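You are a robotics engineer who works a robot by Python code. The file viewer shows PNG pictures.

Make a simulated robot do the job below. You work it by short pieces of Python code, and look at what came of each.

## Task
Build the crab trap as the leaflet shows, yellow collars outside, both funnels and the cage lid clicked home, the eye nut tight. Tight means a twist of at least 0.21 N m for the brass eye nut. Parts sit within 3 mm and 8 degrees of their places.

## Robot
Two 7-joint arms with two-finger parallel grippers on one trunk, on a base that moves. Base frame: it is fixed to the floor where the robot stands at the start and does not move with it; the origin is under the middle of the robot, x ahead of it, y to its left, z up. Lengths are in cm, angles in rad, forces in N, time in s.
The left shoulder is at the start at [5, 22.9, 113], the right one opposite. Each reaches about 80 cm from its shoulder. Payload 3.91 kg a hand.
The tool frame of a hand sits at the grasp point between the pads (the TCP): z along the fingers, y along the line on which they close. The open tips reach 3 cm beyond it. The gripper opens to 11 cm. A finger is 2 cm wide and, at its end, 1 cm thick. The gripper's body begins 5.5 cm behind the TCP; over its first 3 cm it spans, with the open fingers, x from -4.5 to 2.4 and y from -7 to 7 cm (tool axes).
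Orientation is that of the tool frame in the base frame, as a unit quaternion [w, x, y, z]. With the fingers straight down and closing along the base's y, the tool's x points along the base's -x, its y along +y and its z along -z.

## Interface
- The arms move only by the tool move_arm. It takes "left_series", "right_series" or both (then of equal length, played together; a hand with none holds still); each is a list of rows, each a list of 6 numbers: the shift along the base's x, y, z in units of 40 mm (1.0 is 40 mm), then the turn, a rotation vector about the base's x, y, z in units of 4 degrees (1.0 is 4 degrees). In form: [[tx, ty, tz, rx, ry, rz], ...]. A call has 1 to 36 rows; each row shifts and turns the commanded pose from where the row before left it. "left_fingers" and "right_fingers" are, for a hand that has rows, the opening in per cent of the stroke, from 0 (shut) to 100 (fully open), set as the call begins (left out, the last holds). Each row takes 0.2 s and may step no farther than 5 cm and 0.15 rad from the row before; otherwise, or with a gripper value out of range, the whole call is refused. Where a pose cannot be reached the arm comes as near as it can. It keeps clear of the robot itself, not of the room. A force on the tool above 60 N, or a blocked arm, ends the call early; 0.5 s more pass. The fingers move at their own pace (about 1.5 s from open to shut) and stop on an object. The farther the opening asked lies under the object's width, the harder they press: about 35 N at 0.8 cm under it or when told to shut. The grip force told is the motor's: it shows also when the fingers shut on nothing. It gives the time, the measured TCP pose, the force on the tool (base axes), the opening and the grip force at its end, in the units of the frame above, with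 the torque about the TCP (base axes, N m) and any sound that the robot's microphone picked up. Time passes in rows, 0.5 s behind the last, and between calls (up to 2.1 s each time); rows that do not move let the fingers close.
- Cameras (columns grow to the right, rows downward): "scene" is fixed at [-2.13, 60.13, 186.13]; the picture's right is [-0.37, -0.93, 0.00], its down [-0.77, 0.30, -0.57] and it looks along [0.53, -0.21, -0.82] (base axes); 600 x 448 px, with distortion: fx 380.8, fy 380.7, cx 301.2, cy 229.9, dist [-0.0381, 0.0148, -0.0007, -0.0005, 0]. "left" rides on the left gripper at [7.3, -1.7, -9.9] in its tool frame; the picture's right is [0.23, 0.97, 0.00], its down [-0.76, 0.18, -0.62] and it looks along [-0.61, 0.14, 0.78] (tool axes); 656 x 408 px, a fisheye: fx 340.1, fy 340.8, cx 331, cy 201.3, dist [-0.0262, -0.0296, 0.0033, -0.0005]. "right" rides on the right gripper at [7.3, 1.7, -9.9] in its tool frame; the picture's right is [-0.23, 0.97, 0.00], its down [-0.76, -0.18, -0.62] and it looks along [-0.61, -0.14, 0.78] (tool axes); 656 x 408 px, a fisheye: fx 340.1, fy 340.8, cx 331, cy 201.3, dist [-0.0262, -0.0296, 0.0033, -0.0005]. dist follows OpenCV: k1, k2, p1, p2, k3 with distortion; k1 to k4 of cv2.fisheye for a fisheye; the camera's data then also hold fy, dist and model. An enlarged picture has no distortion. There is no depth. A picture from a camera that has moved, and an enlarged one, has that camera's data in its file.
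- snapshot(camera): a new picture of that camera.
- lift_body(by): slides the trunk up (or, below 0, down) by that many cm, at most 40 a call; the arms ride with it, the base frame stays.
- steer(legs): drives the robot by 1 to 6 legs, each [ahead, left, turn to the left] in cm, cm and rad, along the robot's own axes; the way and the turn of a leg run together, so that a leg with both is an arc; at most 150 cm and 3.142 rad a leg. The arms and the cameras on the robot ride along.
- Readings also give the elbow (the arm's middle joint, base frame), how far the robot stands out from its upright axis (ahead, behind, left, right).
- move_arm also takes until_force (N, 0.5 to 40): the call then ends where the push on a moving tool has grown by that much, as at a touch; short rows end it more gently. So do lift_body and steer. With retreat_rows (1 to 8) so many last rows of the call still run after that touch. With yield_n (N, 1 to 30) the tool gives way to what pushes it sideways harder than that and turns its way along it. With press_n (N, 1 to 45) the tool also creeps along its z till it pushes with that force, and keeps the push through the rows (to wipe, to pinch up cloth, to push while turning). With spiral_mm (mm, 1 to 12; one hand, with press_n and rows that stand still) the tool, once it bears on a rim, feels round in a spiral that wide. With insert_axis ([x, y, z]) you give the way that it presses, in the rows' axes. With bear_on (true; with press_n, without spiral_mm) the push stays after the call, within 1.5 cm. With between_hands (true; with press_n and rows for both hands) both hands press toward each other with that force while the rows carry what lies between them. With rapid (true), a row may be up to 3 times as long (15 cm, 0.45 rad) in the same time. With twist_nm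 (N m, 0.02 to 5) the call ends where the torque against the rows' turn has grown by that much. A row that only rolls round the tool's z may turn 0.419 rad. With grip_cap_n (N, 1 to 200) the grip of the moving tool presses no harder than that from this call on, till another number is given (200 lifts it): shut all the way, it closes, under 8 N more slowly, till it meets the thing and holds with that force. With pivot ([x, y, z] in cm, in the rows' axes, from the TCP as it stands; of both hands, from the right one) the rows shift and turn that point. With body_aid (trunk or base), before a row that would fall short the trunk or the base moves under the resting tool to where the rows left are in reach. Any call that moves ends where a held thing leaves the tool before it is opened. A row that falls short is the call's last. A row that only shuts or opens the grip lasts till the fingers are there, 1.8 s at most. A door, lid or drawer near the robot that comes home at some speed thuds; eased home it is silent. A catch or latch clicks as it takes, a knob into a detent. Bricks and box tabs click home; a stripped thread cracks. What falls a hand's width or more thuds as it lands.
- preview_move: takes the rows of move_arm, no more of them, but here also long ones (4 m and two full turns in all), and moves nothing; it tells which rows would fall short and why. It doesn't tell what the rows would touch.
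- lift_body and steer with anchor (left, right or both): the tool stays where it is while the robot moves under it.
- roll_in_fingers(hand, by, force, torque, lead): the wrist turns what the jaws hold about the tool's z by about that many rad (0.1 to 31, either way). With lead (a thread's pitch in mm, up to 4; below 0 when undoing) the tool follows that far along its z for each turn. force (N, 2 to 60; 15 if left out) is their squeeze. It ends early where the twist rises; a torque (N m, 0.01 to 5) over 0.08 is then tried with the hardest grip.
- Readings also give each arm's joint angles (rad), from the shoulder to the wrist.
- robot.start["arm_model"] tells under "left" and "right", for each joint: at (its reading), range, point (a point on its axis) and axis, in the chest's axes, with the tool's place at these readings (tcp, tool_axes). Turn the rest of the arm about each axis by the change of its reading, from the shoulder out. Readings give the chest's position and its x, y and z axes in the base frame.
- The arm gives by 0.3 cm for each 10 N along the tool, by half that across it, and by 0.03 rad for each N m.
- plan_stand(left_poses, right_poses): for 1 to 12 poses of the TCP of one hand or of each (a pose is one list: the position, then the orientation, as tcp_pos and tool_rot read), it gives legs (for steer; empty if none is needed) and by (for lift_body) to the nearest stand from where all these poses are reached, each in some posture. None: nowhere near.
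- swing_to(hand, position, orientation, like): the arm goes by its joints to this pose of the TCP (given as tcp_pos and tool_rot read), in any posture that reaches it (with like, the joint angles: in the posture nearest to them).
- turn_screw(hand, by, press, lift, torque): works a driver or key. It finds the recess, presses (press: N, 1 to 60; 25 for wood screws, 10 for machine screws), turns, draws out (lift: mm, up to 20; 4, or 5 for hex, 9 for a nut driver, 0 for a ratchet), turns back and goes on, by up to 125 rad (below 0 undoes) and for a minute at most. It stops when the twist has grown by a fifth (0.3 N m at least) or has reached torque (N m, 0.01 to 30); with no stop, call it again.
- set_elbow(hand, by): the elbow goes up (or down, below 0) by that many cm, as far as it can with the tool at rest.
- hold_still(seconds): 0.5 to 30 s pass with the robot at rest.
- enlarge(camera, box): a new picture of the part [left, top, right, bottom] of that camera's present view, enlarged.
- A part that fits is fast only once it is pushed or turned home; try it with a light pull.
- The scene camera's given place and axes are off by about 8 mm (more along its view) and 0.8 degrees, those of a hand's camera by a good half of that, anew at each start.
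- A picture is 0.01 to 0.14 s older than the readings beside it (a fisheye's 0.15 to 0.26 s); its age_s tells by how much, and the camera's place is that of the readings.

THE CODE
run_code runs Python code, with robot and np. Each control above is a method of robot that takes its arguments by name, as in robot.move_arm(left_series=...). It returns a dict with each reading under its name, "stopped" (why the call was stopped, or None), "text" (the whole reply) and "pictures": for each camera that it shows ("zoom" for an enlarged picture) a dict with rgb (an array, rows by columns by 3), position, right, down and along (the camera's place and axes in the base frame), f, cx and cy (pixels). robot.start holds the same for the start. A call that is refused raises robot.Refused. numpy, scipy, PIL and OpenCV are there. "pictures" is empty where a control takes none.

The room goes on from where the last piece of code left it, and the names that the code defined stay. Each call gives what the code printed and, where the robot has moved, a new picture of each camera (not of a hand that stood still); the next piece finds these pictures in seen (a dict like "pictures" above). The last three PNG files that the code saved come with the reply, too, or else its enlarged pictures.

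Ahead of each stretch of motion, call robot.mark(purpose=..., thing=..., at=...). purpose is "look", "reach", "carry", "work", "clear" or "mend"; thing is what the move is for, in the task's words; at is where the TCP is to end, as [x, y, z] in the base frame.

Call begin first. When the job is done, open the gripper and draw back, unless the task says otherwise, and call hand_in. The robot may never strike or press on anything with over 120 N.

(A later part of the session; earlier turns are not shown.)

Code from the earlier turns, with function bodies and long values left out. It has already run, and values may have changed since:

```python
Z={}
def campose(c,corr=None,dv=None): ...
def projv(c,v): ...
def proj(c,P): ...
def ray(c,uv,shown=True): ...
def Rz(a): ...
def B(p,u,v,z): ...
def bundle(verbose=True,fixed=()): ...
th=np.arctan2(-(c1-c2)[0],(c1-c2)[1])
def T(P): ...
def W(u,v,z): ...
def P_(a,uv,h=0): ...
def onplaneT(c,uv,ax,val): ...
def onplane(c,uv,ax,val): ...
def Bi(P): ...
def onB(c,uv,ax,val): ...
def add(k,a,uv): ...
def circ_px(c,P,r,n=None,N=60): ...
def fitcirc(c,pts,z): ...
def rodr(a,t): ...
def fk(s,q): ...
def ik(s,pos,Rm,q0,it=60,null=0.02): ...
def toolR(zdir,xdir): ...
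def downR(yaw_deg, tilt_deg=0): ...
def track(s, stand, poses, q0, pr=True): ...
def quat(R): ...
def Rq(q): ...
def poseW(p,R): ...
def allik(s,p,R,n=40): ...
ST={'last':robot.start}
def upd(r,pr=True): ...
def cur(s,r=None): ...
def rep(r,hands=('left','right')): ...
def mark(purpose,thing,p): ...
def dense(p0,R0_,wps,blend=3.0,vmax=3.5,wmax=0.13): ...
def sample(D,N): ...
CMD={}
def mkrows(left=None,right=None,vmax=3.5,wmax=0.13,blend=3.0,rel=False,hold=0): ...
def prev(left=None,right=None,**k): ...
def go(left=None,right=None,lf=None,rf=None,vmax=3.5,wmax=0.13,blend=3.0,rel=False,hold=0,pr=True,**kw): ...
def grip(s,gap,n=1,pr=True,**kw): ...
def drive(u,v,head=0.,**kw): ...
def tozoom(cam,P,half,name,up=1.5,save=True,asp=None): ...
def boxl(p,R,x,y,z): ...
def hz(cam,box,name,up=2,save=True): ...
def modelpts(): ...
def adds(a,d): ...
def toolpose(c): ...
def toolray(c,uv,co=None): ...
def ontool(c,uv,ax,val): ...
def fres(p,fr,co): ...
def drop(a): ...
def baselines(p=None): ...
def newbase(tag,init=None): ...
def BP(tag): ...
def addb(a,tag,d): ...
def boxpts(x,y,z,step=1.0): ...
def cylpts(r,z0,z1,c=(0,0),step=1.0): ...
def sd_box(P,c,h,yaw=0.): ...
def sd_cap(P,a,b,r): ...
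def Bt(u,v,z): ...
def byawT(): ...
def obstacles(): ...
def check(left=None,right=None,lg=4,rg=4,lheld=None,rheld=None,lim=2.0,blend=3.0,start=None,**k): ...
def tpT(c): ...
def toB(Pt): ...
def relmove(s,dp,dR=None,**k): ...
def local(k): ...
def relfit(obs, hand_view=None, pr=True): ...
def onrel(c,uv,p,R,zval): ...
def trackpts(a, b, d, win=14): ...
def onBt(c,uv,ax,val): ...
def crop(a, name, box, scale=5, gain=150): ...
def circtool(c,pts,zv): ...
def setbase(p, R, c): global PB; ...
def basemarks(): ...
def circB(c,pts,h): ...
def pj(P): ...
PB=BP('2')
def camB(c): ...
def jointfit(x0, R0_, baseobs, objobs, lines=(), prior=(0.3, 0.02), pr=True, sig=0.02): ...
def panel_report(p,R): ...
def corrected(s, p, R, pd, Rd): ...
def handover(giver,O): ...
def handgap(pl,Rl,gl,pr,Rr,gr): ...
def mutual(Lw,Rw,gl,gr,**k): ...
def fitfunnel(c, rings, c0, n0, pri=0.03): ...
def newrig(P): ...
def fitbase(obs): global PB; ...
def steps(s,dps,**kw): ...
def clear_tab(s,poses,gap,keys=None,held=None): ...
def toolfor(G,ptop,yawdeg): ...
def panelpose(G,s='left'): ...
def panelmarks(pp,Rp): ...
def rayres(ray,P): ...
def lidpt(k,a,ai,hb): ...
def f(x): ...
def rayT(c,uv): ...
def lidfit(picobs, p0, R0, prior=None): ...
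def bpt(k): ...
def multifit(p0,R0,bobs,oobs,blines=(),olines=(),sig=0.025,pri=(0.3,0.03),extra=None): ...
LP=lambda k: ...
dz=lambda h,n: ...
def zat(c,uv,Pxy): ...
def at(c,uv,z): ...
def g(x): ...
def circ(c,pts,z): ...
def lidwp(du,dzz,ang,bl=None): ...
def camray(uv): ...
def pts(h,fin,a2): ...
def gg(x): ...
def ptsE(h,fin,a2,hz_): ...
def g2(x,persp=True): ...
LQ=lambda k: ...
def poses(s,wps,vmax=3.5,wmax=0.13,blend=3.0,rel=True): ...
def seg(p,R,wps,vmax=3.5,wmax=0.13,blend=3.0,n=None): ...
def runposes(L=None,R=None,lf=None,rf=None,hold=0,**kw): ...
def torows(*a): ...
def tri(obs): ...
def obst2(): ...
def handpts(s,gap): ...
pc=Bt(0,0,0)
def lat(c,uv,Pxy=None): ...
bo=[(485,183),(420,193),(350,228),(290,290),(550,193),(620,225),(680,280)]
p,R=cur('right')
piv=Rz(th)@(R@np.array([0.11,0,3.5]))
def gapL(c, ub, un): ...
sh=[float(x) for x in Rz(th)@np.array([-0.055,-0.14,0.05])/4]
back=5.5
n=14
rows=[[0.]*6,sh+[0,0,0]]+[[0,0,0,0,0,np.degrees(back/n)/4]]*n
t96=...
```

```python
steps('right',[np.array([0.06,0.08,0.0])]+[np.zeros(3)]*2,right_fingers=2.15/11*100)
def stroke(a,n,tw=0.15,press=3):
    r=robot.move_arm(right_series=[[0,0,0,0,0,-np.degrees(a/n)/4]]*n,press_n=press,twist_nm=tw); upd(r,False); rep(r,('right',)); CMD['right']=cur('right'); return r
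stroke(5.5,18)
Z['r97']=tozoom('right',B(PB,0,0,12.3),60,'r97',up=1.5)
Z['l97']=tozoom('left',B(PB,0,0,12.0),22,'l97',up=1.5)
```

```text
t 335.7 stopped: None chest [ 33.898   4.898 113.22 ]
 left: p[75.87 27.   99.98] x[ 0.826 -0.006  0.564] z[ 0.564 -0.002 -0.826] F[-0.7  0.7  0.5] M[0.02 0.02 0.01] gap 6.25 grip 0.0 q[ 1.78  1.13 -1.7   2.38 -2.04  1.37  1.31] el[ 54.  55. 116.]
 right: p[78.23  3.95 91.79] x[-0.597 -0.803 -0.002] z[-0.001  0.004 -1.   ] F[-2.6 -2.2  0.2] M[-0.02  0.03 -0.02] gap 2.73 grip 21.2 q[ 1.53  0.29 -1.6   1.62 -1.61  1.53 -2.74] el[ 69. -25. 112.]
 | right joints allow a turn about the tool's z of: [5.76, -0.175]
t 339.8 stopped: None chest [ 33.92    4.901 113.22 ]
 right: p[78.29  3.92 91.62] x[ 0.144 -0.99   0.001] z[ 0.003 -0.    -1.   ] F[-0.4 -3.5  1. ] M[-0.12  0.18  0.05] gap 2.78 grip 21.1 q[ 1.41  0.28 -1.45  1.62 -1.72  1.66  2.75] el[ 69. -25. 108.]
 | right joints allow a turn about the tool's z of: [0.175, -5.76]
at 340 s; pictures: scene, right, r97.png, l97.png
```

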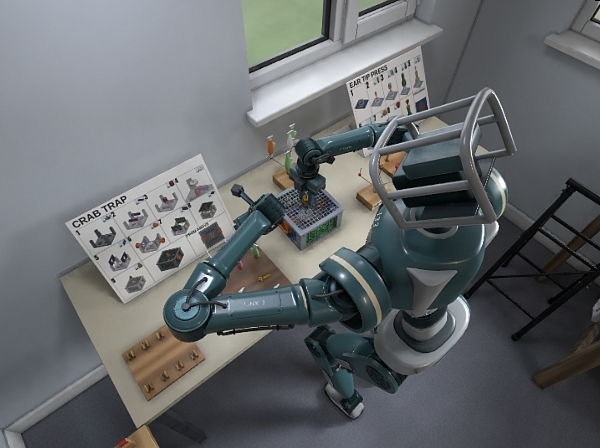

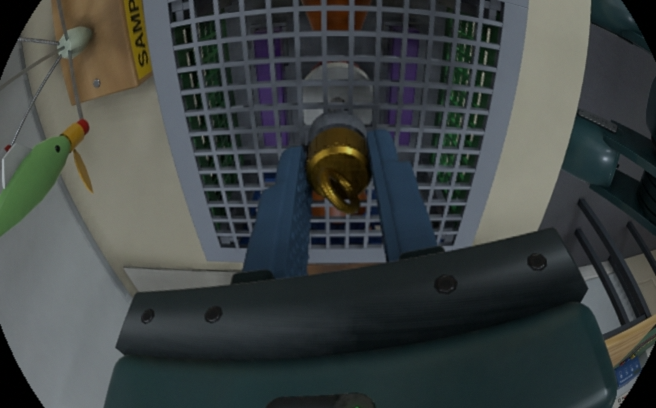

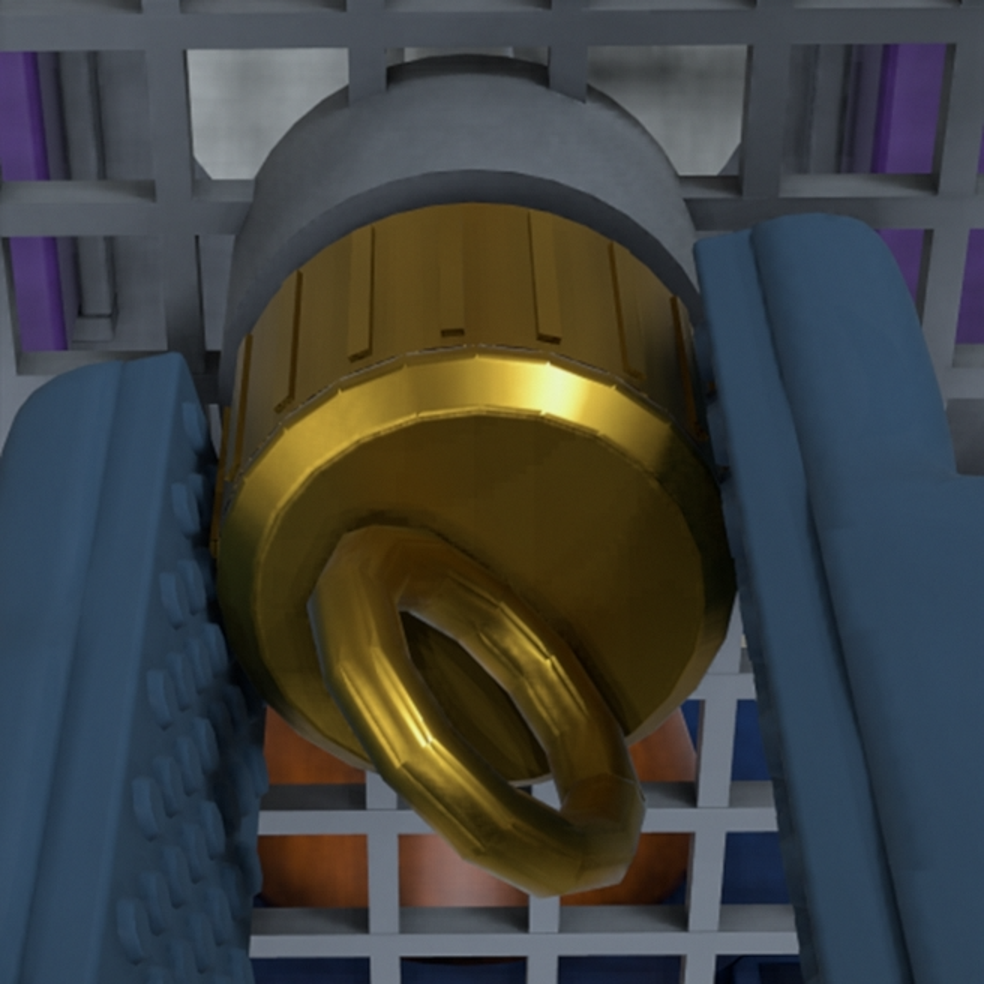

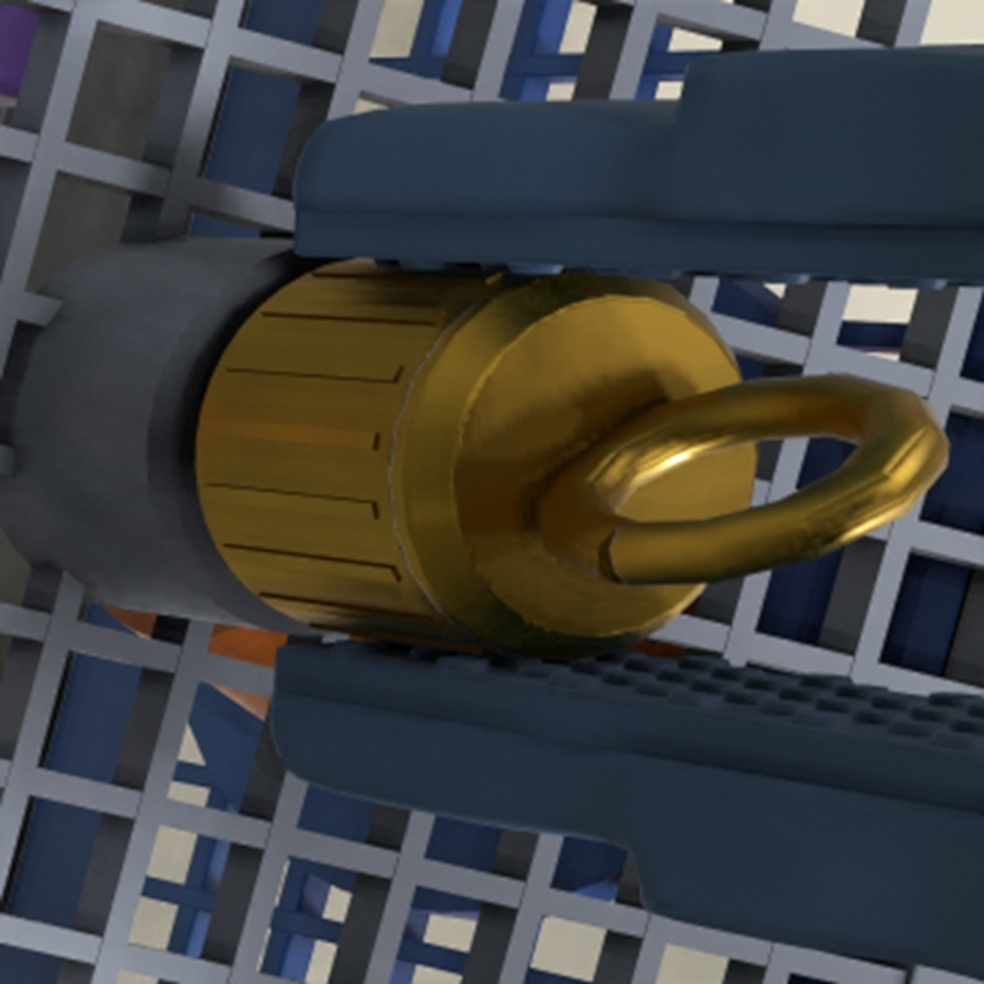

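```python
def backstroke(a=5.5,n=14,d=(0,0,0)):
    sh=[float(x) for x in Rz(th)@np.array(d,float)/4]
    rows=[[0.]*6,sh+[0,0,0]]+[[0,0,0,0,0,np.degrees(a/n)/4]]*n
    r=robot.move_arm(right_series=rows,right_fingers=3.8/11*100); upd(r,False); rep(r,('right',)); CMD['right']=cur('right'); return r
mark('work','brass eye nut',(78.2,3.93,91.5))
backstroke(d=(0,0,-0.08))
grip('right',2.2)
stroke(5.5,18,tw=0.12)
Z['r98']=tozoom('right',B(PB,0,0,12.3),60,'r98',up=1.5)
Z['l98']=tozoom('left',B(PB,0,0,12.0),22,'l98',up=1.5)
```

```text
t 343.7 stopped: None chest [ 33.927   4.92  113.22 ]
 right: p[78.25  4.01 91.5 ] x[-0.598 -0.802 -0.008] z[ 0.004  0.008 -1.   ] F[-0.8  0.2  0.8] M[-0.01  0.    0.01] gap 3.84 grip 0.1 q[ 1.52  0.29 -1.59  1.62 -1.62  1.54 -2.74] el[ 70. -25. 111.]
 | right joints allow a turn about the tool's z of: [5.76, -0.175]
t 344.4 stopped: None chest [ 33.927   4.92  113.22 ]
 right: p[78.25  4.03 91.5 ] x[-0.597 -0.802 -0.008] z[ 0.004  0.008 -1.   ] F[ 0.2  1.1 -0.1] M[-0.02  0.01  0.01] gap 2.71 grip 20.8 q[ 1.52  0.29 -1.59  1.62 -1.63  1.54 -2.74] el[ 70. -25. 111.]
 | right joints allow a turn about the tool's z of: [5.76, -0.175]
t 348.5 stopped: None chest [ 33.883   4.914 113.22 ]
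 right: p[78.16  4.15 91.31] x[ 0.139 -0.99  -0.003] z[-0.003  0.003 -1.   ] F[-2.8  0.2  2. ] M[ 0.02 -0.02  0.02] gap 2.7 grip 20.5 q[ 1.37  0.27 -1.41  1.61 -1.76  1.68  2.75] el[ 69. -25. 107.]
 | right joints allow a turn about the tool's z of: [0.175, -5.76]
at 348 s; pictures: scene, right, r98.png, l98.png
```

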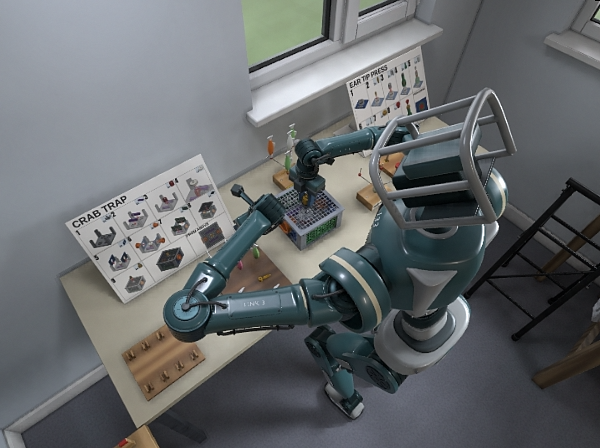

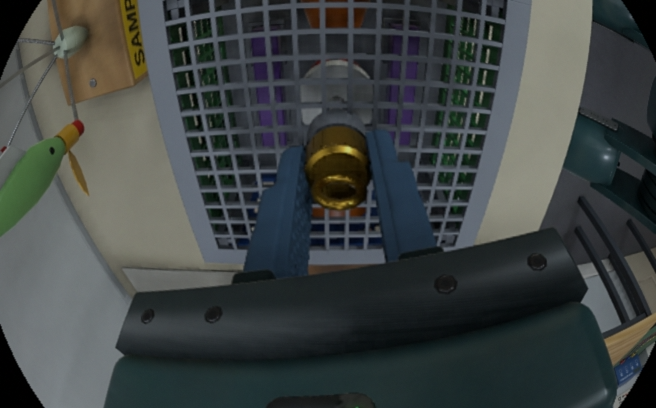

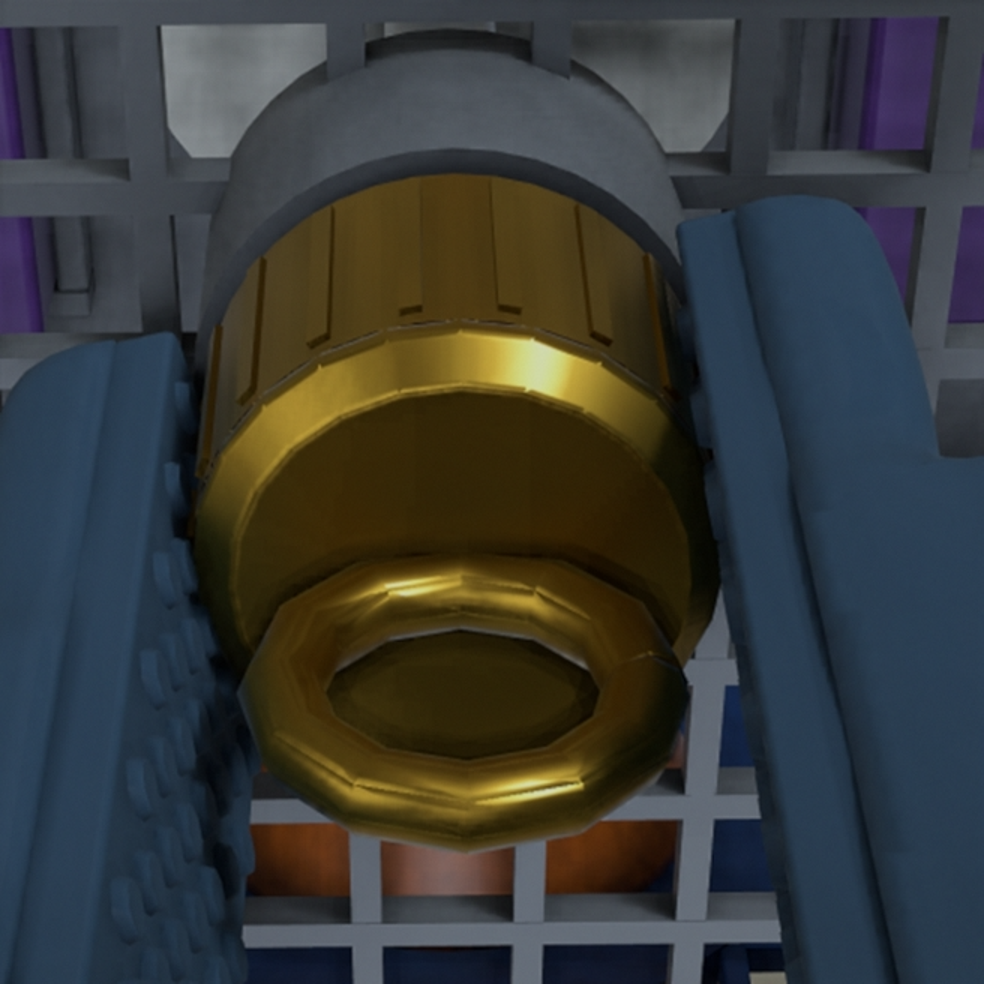

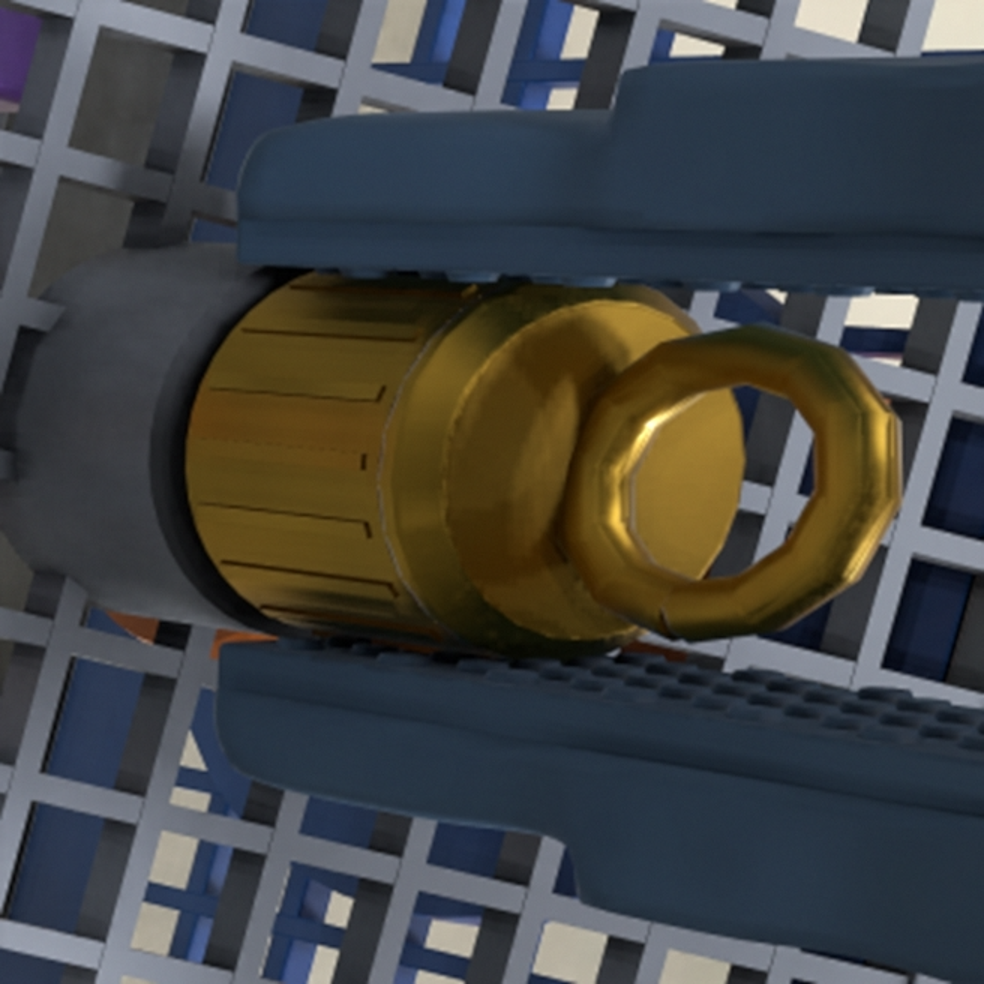

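```python
mark('work','brass eye nut',(78.2,3.95,91.4))
backstroke(d=(0.02,-0.03,0.2))
grip('right',2.2)
stroke(5.5,18,tw=0.12)
Z['r99']=tozoom('right',B(PB,0,0,12.3),60,'r99',up=1.5)
Z['l99']=tozoom('left',B(PB,0,0,12.0),22,'l99',up=1.5)
```

```text
t 352.5 stopped: None chest [ 33.927   4.92  113.22 ]
 right: p[78.35  4.06 91.43] x[-0.597 -0.803 -0.006] z[ 0.003  0.005 -1.   ] F[-0.5 -0.5 -0.5] M[-0.04  0.    0.  ] gap 3.77 grip 0.1 q[ 1.51  0.29 -1.58  1.62 -1.63  1.54 -2.74] el[ 69. -25. 111.]
 | right joints allow a turn about the tool's z of: [5.76, -0.175]
t 353.5 stopped: None chest [ 33.927   4.92  113.22 ]
 right: p[78.36  4.07 91.44] x[-0.6   -0.8   -0.007] z[ 0.002  0.007 -1.   ] F[-0.5 -0.7 -0.1] M[0.02 0.02 0.  ] gap 2.75 grip 21.1 q[ 1.51  0.29 -1.58  1.62 -1.63  1.54 -2.73] el[ 69. -25. 111.]
 | right joints allow a turn about the tool's z of: [5.76, -0.175]
t 357.6 stopped: None chest [ 33.883   4.914 113.22 ]
 right: p[78.14  3.97 91.44] x[ 0.138 -0.99   0.   ] z[ 0.  0. -1.] F[-3.4 -1.2  1.5] M[-0.02 -0.05  0.02] gap 2.75 grip 20.5 q[ 1.36  0.27 -1.39  1.61 -1.77  1.7   2.75] el[ 69. -24. 107.]
 | right joints allow a turn about the tool's z of: [0.349, -5.76]
at 358 s; pictures: scene, r99.png, l99.png
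```

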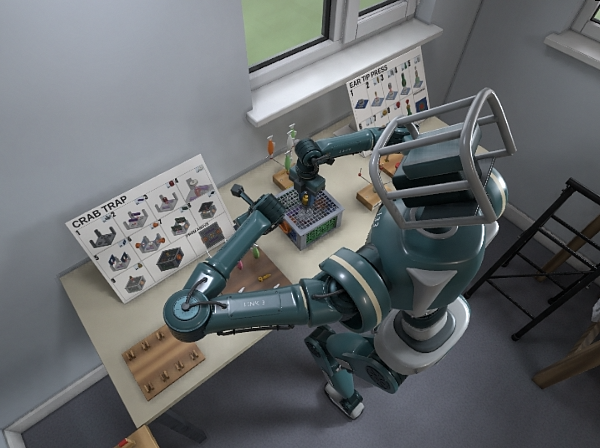

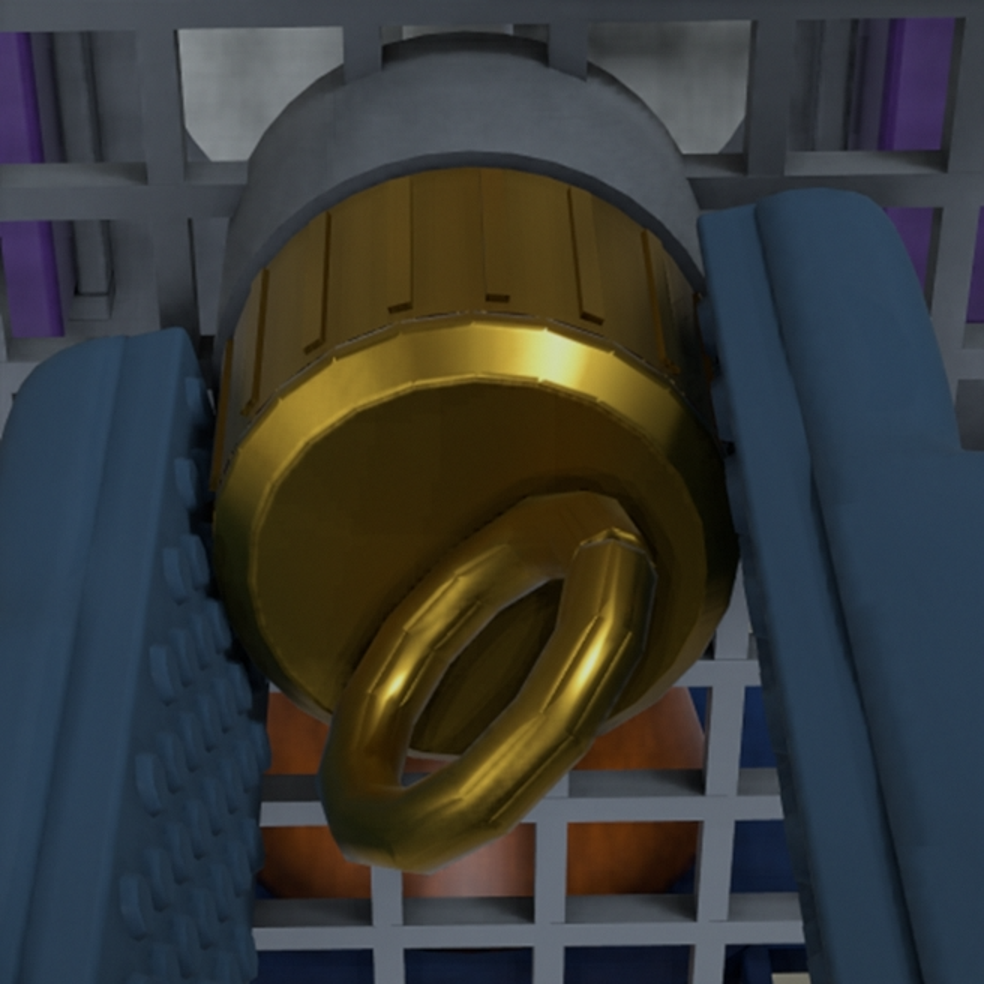

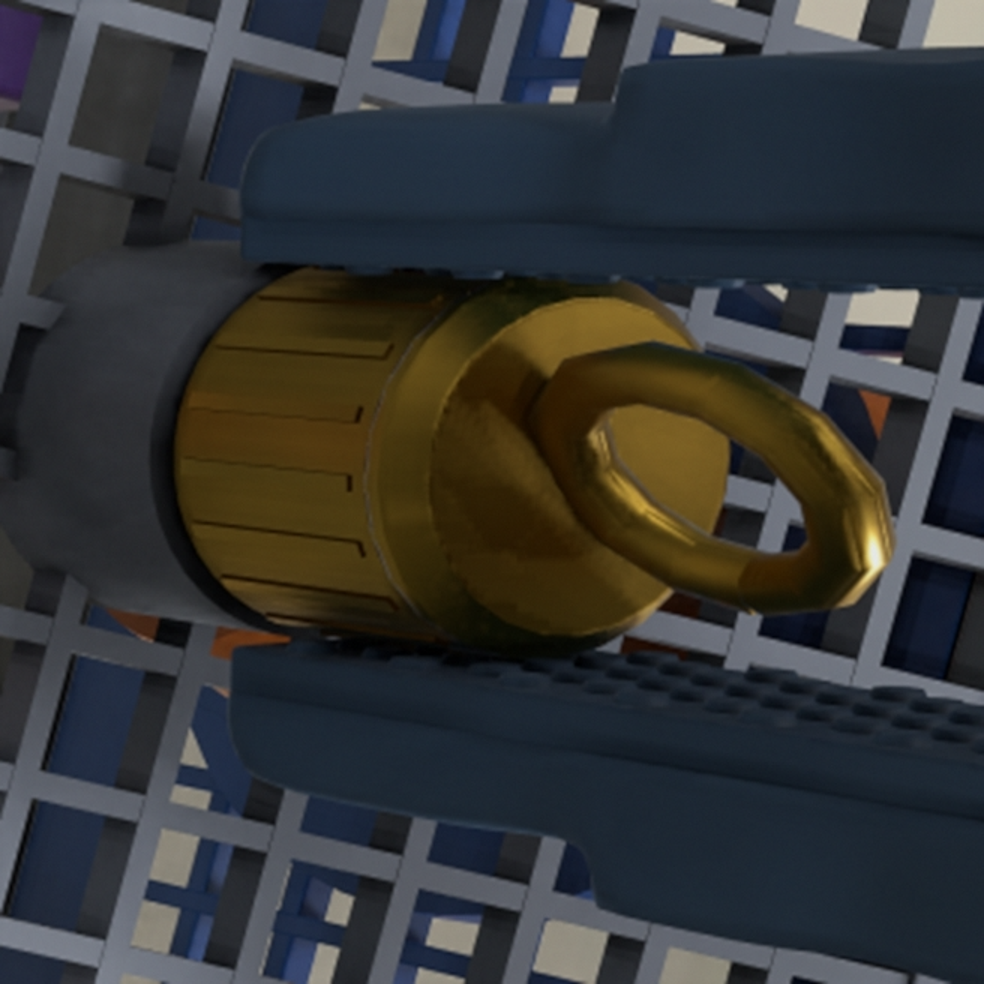

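```python
mark('work','brass eye nut',(78.2,3.95,91.35))
backstroke(d=(-0.02,-0.04,0.1))
grip('right',2.2)
stroke(5.5,28,tw=0.11)
Z['r100']=tozoom('right',B(PB,0,0,12.3),60,'r100',up=1.5)
Z['l100']=tozoom('left',B(PB,0,0,12.0),22,'l100',up=1.5)
```

```text
t 361.5 stopped: None chest [ 33.927   4.92  113.22 ]
 right: p[78.23  3.98 91.43] x[-0.6   -0.8   -0.003] z[ 0.001  0.002 -1.   ] F[0.3 0.1 0.2] M[-0.01 -0.03  0.  ] gap 3.86 grip 0.0 q[ 1.51  0.29 -1.58  1.62 -1.64  1.55 -2.74] el[ 69. -25. 111.]
 | right joints allow a turn about the tool's z of: [5.76, -0.175]
t 362.2 stopped: None chest [ 33.918   4.923 113.22 ]
 right: p[78.2   4.   91.44] x[-0.598 -0.802 -0.003] z[ 0.001  0.003 -1.   ] F[-0.1 -1.   0.6] M[-0.03 -0.01 -0.02] gap 2.73 grip 20.6 q[ 1.5   0.29 -1.58  1.62 -1.64  1.55 -2.74] el[ 69. -25. 111.]
 | right joints allow a turn about the tool's z of: [5.76, -0.175]
t 367.0 stopped: stopped in row 22 (right hand): the torque grew by the amount asked; the commanded pose is now the measured one chest [ 33.94    4.926 113.22 ]
 right: p[78.24  4.   91.33] x[ 0.985  0.172 -0.004] z[-0.004  0.    -1.   ] F[ 1.   0.9 -0.2] M[-0.03  0.02 -0.14] gap 2.73 grip 21.2 q[ 1.41  0.28 -1.46  1.62 -1.72  1.64  1.15] el[ 69. -25. 109.]
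 | right joints allow a turn about the tool's z of: [1.92, -4.014] / stopped in row 22 (right hand): the torque grew by the amount asked; the commanded pose is now the measured one
at 367 s; pictures: scene, right, r100.png, l100.png
```

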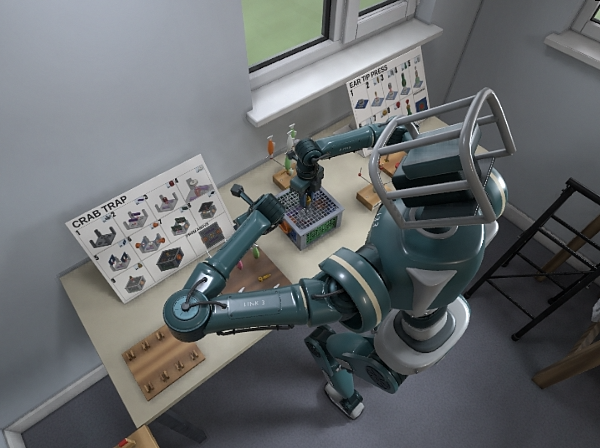

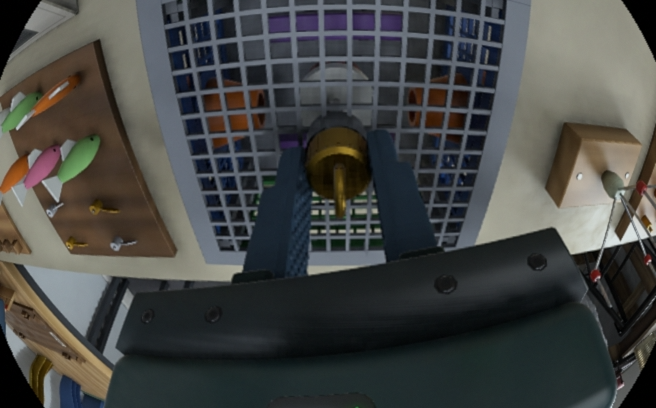

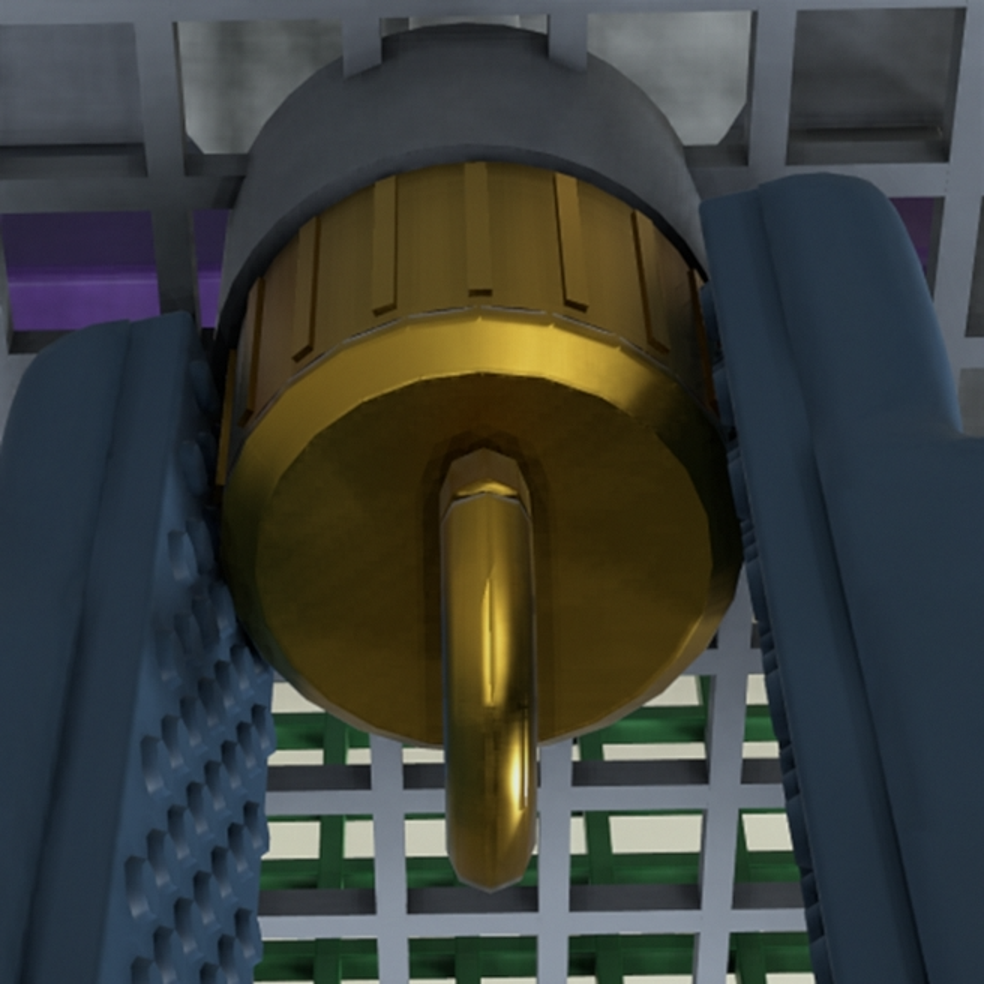

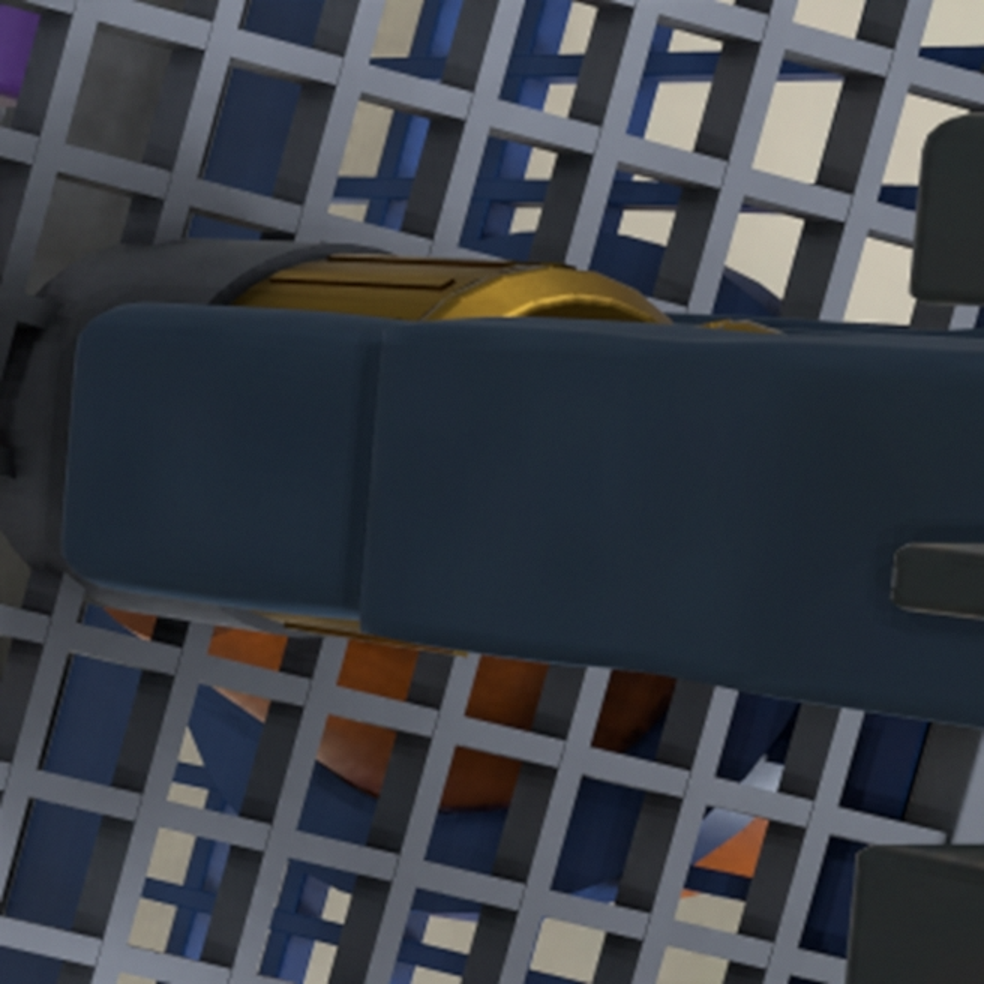

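```python
mark('work','brass eye nut',(78.2,4.0,91.3))
def turn(a,n,pre=0,**kw):
    r=robot.move_arm(right_series=[[0.]*6]*pre+[[0,0,0,0,0,-np.degrees(a/n)/4]]*n,**kw); upd(r,False); CMD['right']=cur('right')
    p,R=cur('right'); print('turn',round(a,3),'yaw',round(np.degrees(np.arctan2(R[1,0],R[0,0])),2),'F',T(r['right_ft_force']).round(1),'M',r['right_moment'],'gap',r['right_finger_gap'],'grip',r['right_gripper_force'],r['stopped'],[l for l in r['text'].split('\n') if 'sound' in l.lower() or 'heard' in l.lower()])
    return r['right_moment'][2]
m=turn(0.15,3,pre=1,right_fingers=0)
tot=0.15
while m<0.275 and tot<0.7:
    a=0.15 if m<0.2 else 0.08
    m=turn(a,3 if a>0.1 else 2); tot+=a
print(ST['last']['text'])
Z['r101']=tozoom('right',B(PB,0,0,12.3),60,'r101',up=1.5)
Z['l101']=tozoom('left',B(PB,0,0,12.0),22,'l101',up=1.5)
```

```text
turn 0.15 yaw 2.37 F [ 1.2 -0.6  0.5] M [-0.08, 0.01, 0.27] gap 2.68 grip 33.7 None []
turn 0.08 yaw -2.15 F [0.3 0.3 0.3] M [0.02, 0.0, 0.35] gap 2.68 grip 34.1 None []
clock: 368.7
left_tcp_pos: [62.9, 50.32, 99.97]
left_tool_rot: [-0.049, 0.943, 0.155, 0.291]
left_ft_force: [-0.1, -0.5, 0.4]
left_moment: [0.0, 0.0, 0.01]
left_finger_gap: 6.25
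left_gripper_force: 0.1
left_joint angles: [1.785, 1.126, -1.702, 2.384, -2.037, 1.37, 1.307]
left_elbow: [32.88, 69.55, 116.17]
right_tcp_pos: [72.63, 29.33, 91.33]
right_tool_rot: [0.0, 0.989, 0.147, -0.001]
right_ft_force: [0.2, 0.4, 0.3]
right_moment: [0.02, 0.0, 0.35]
right_finger_gap: 2.68
right_gripper_force: 34.1
right_joint angles: [1.401, 0.279, -1.45, 1.616, -1.726, 1.651, 1.361]
right_elbow: [73.06, -0.56, 108.26]
right joints allow a turn about the tool's z of: [1.745, -4.363]
trunk travel left (down, up): [-35.1, 15.2]
robot x, y, heading: [30.65, 15.31, 0.333]
stands out: [54.3, 29.5, 55.9, 35.3]
chest position: [30.46, 15.73, 113.22]
chest axes: [[0.9444, 0.3289, 0.0], [-0.3289, 0.9444, 0.0], [0.0, 0.0, 1.0]]
at 369 s; pictures: scene, right, r101.png, l101.png
```

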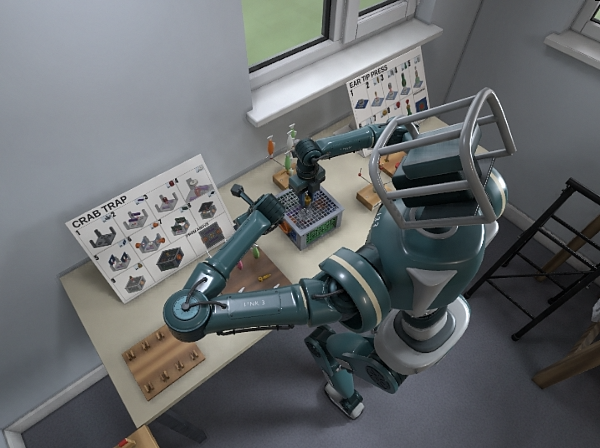

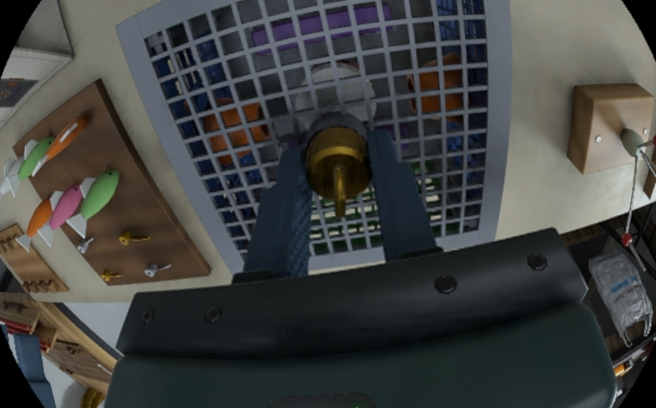

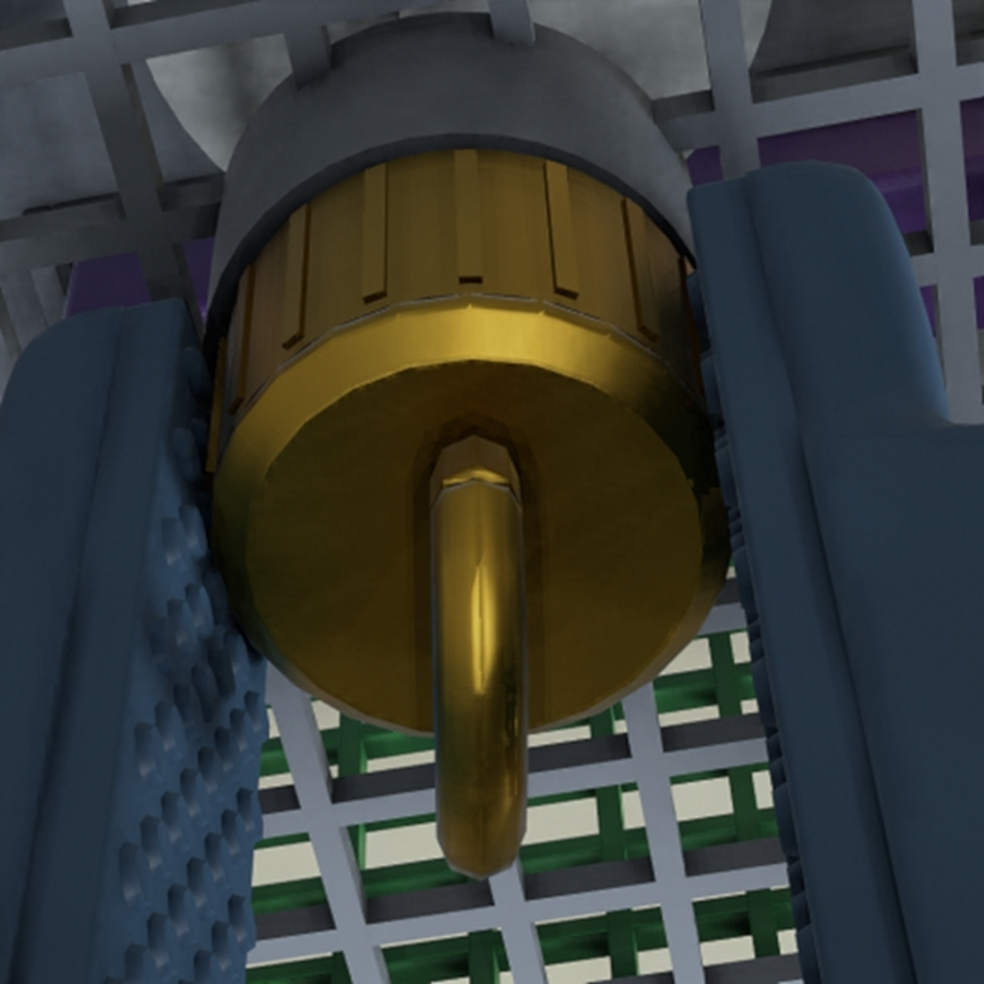

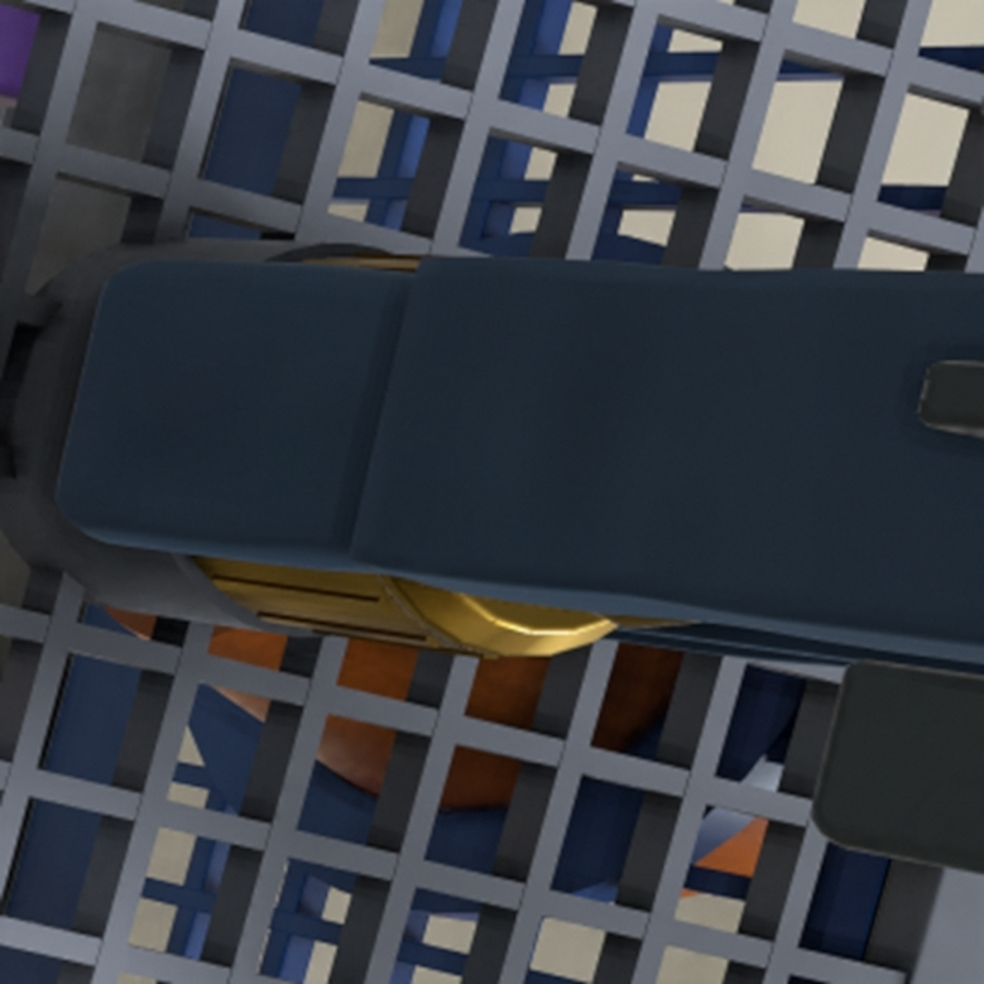

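```python
p,R=cur('right')
Rw=[(np.array([p[0],p[1],97.5]),R,2.0),(np.array([70,-13,103.]),downR(-45))]
check(None,Rw,rg=6,lim=3); prev(None,Rw)
mark('clear','brass eye nut',(70,-13,103))
grip('right',6.0)
go(None,Rw,vmax=3.0,hold=2)
Z['fs']=tozoom('scene',B(PB,0,0,6),45,'fs',up=1.7)
Z['fl']=tozoom('left',B(PB,0,0,6),110,'fl',up=1.5)
Z['fr']=tozoom('right',B(PB,0,0,6),140,'fr',up=1.5)
```

```text
right close: [('rod', 2.5, 'finger', [78, 4, 91]), ('sfish1', 2.9, 'cam', [78, 4, 91]), ('trap', 1.6, 'finger', [78, 4, 91])]
rows 10 preview: every row is in reach
t 369.4 stopped: None chest [ 33.927   4.92  113.22 ]
 right: p[78.23  4.   91.33] x[ 0.999 -0.046 -0.002] z[-0.002  0.    -1.   ] F[-1.   0.9 -0.5] M[-0.02  0.02 -0.01] gap 5.96 grip 0.1 q[ 1.4   0.28 -1.45  1.62 -1.73  1.65  1.37] el[ 69. -25. 108.]
 | right joints allow a turn about the tool's z of: [1.745, -4.363]
t 372.1 stopped: None chest [ 34.054   4.982 112.86 ]
 right: p[ 69.9  -12.9  103.12] x[ 0.702 -0.712 -0.001] z[-0.004 -0.002 -1.   ] F[0.2 0.6 0.4] M[ 0.   -0.02 -0.04] gap 5.96 grip 0.2 q[ 1.61  0.87 -1.28  2.14 -1.37  1.82  2.1 ] el[ 61. -40. 114.]
 | right joints allow a turn about the tool's z of: [0.873, -5.061]
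at 372 s; pictures: scene, right, fs.png, fl.png, fr.png
```

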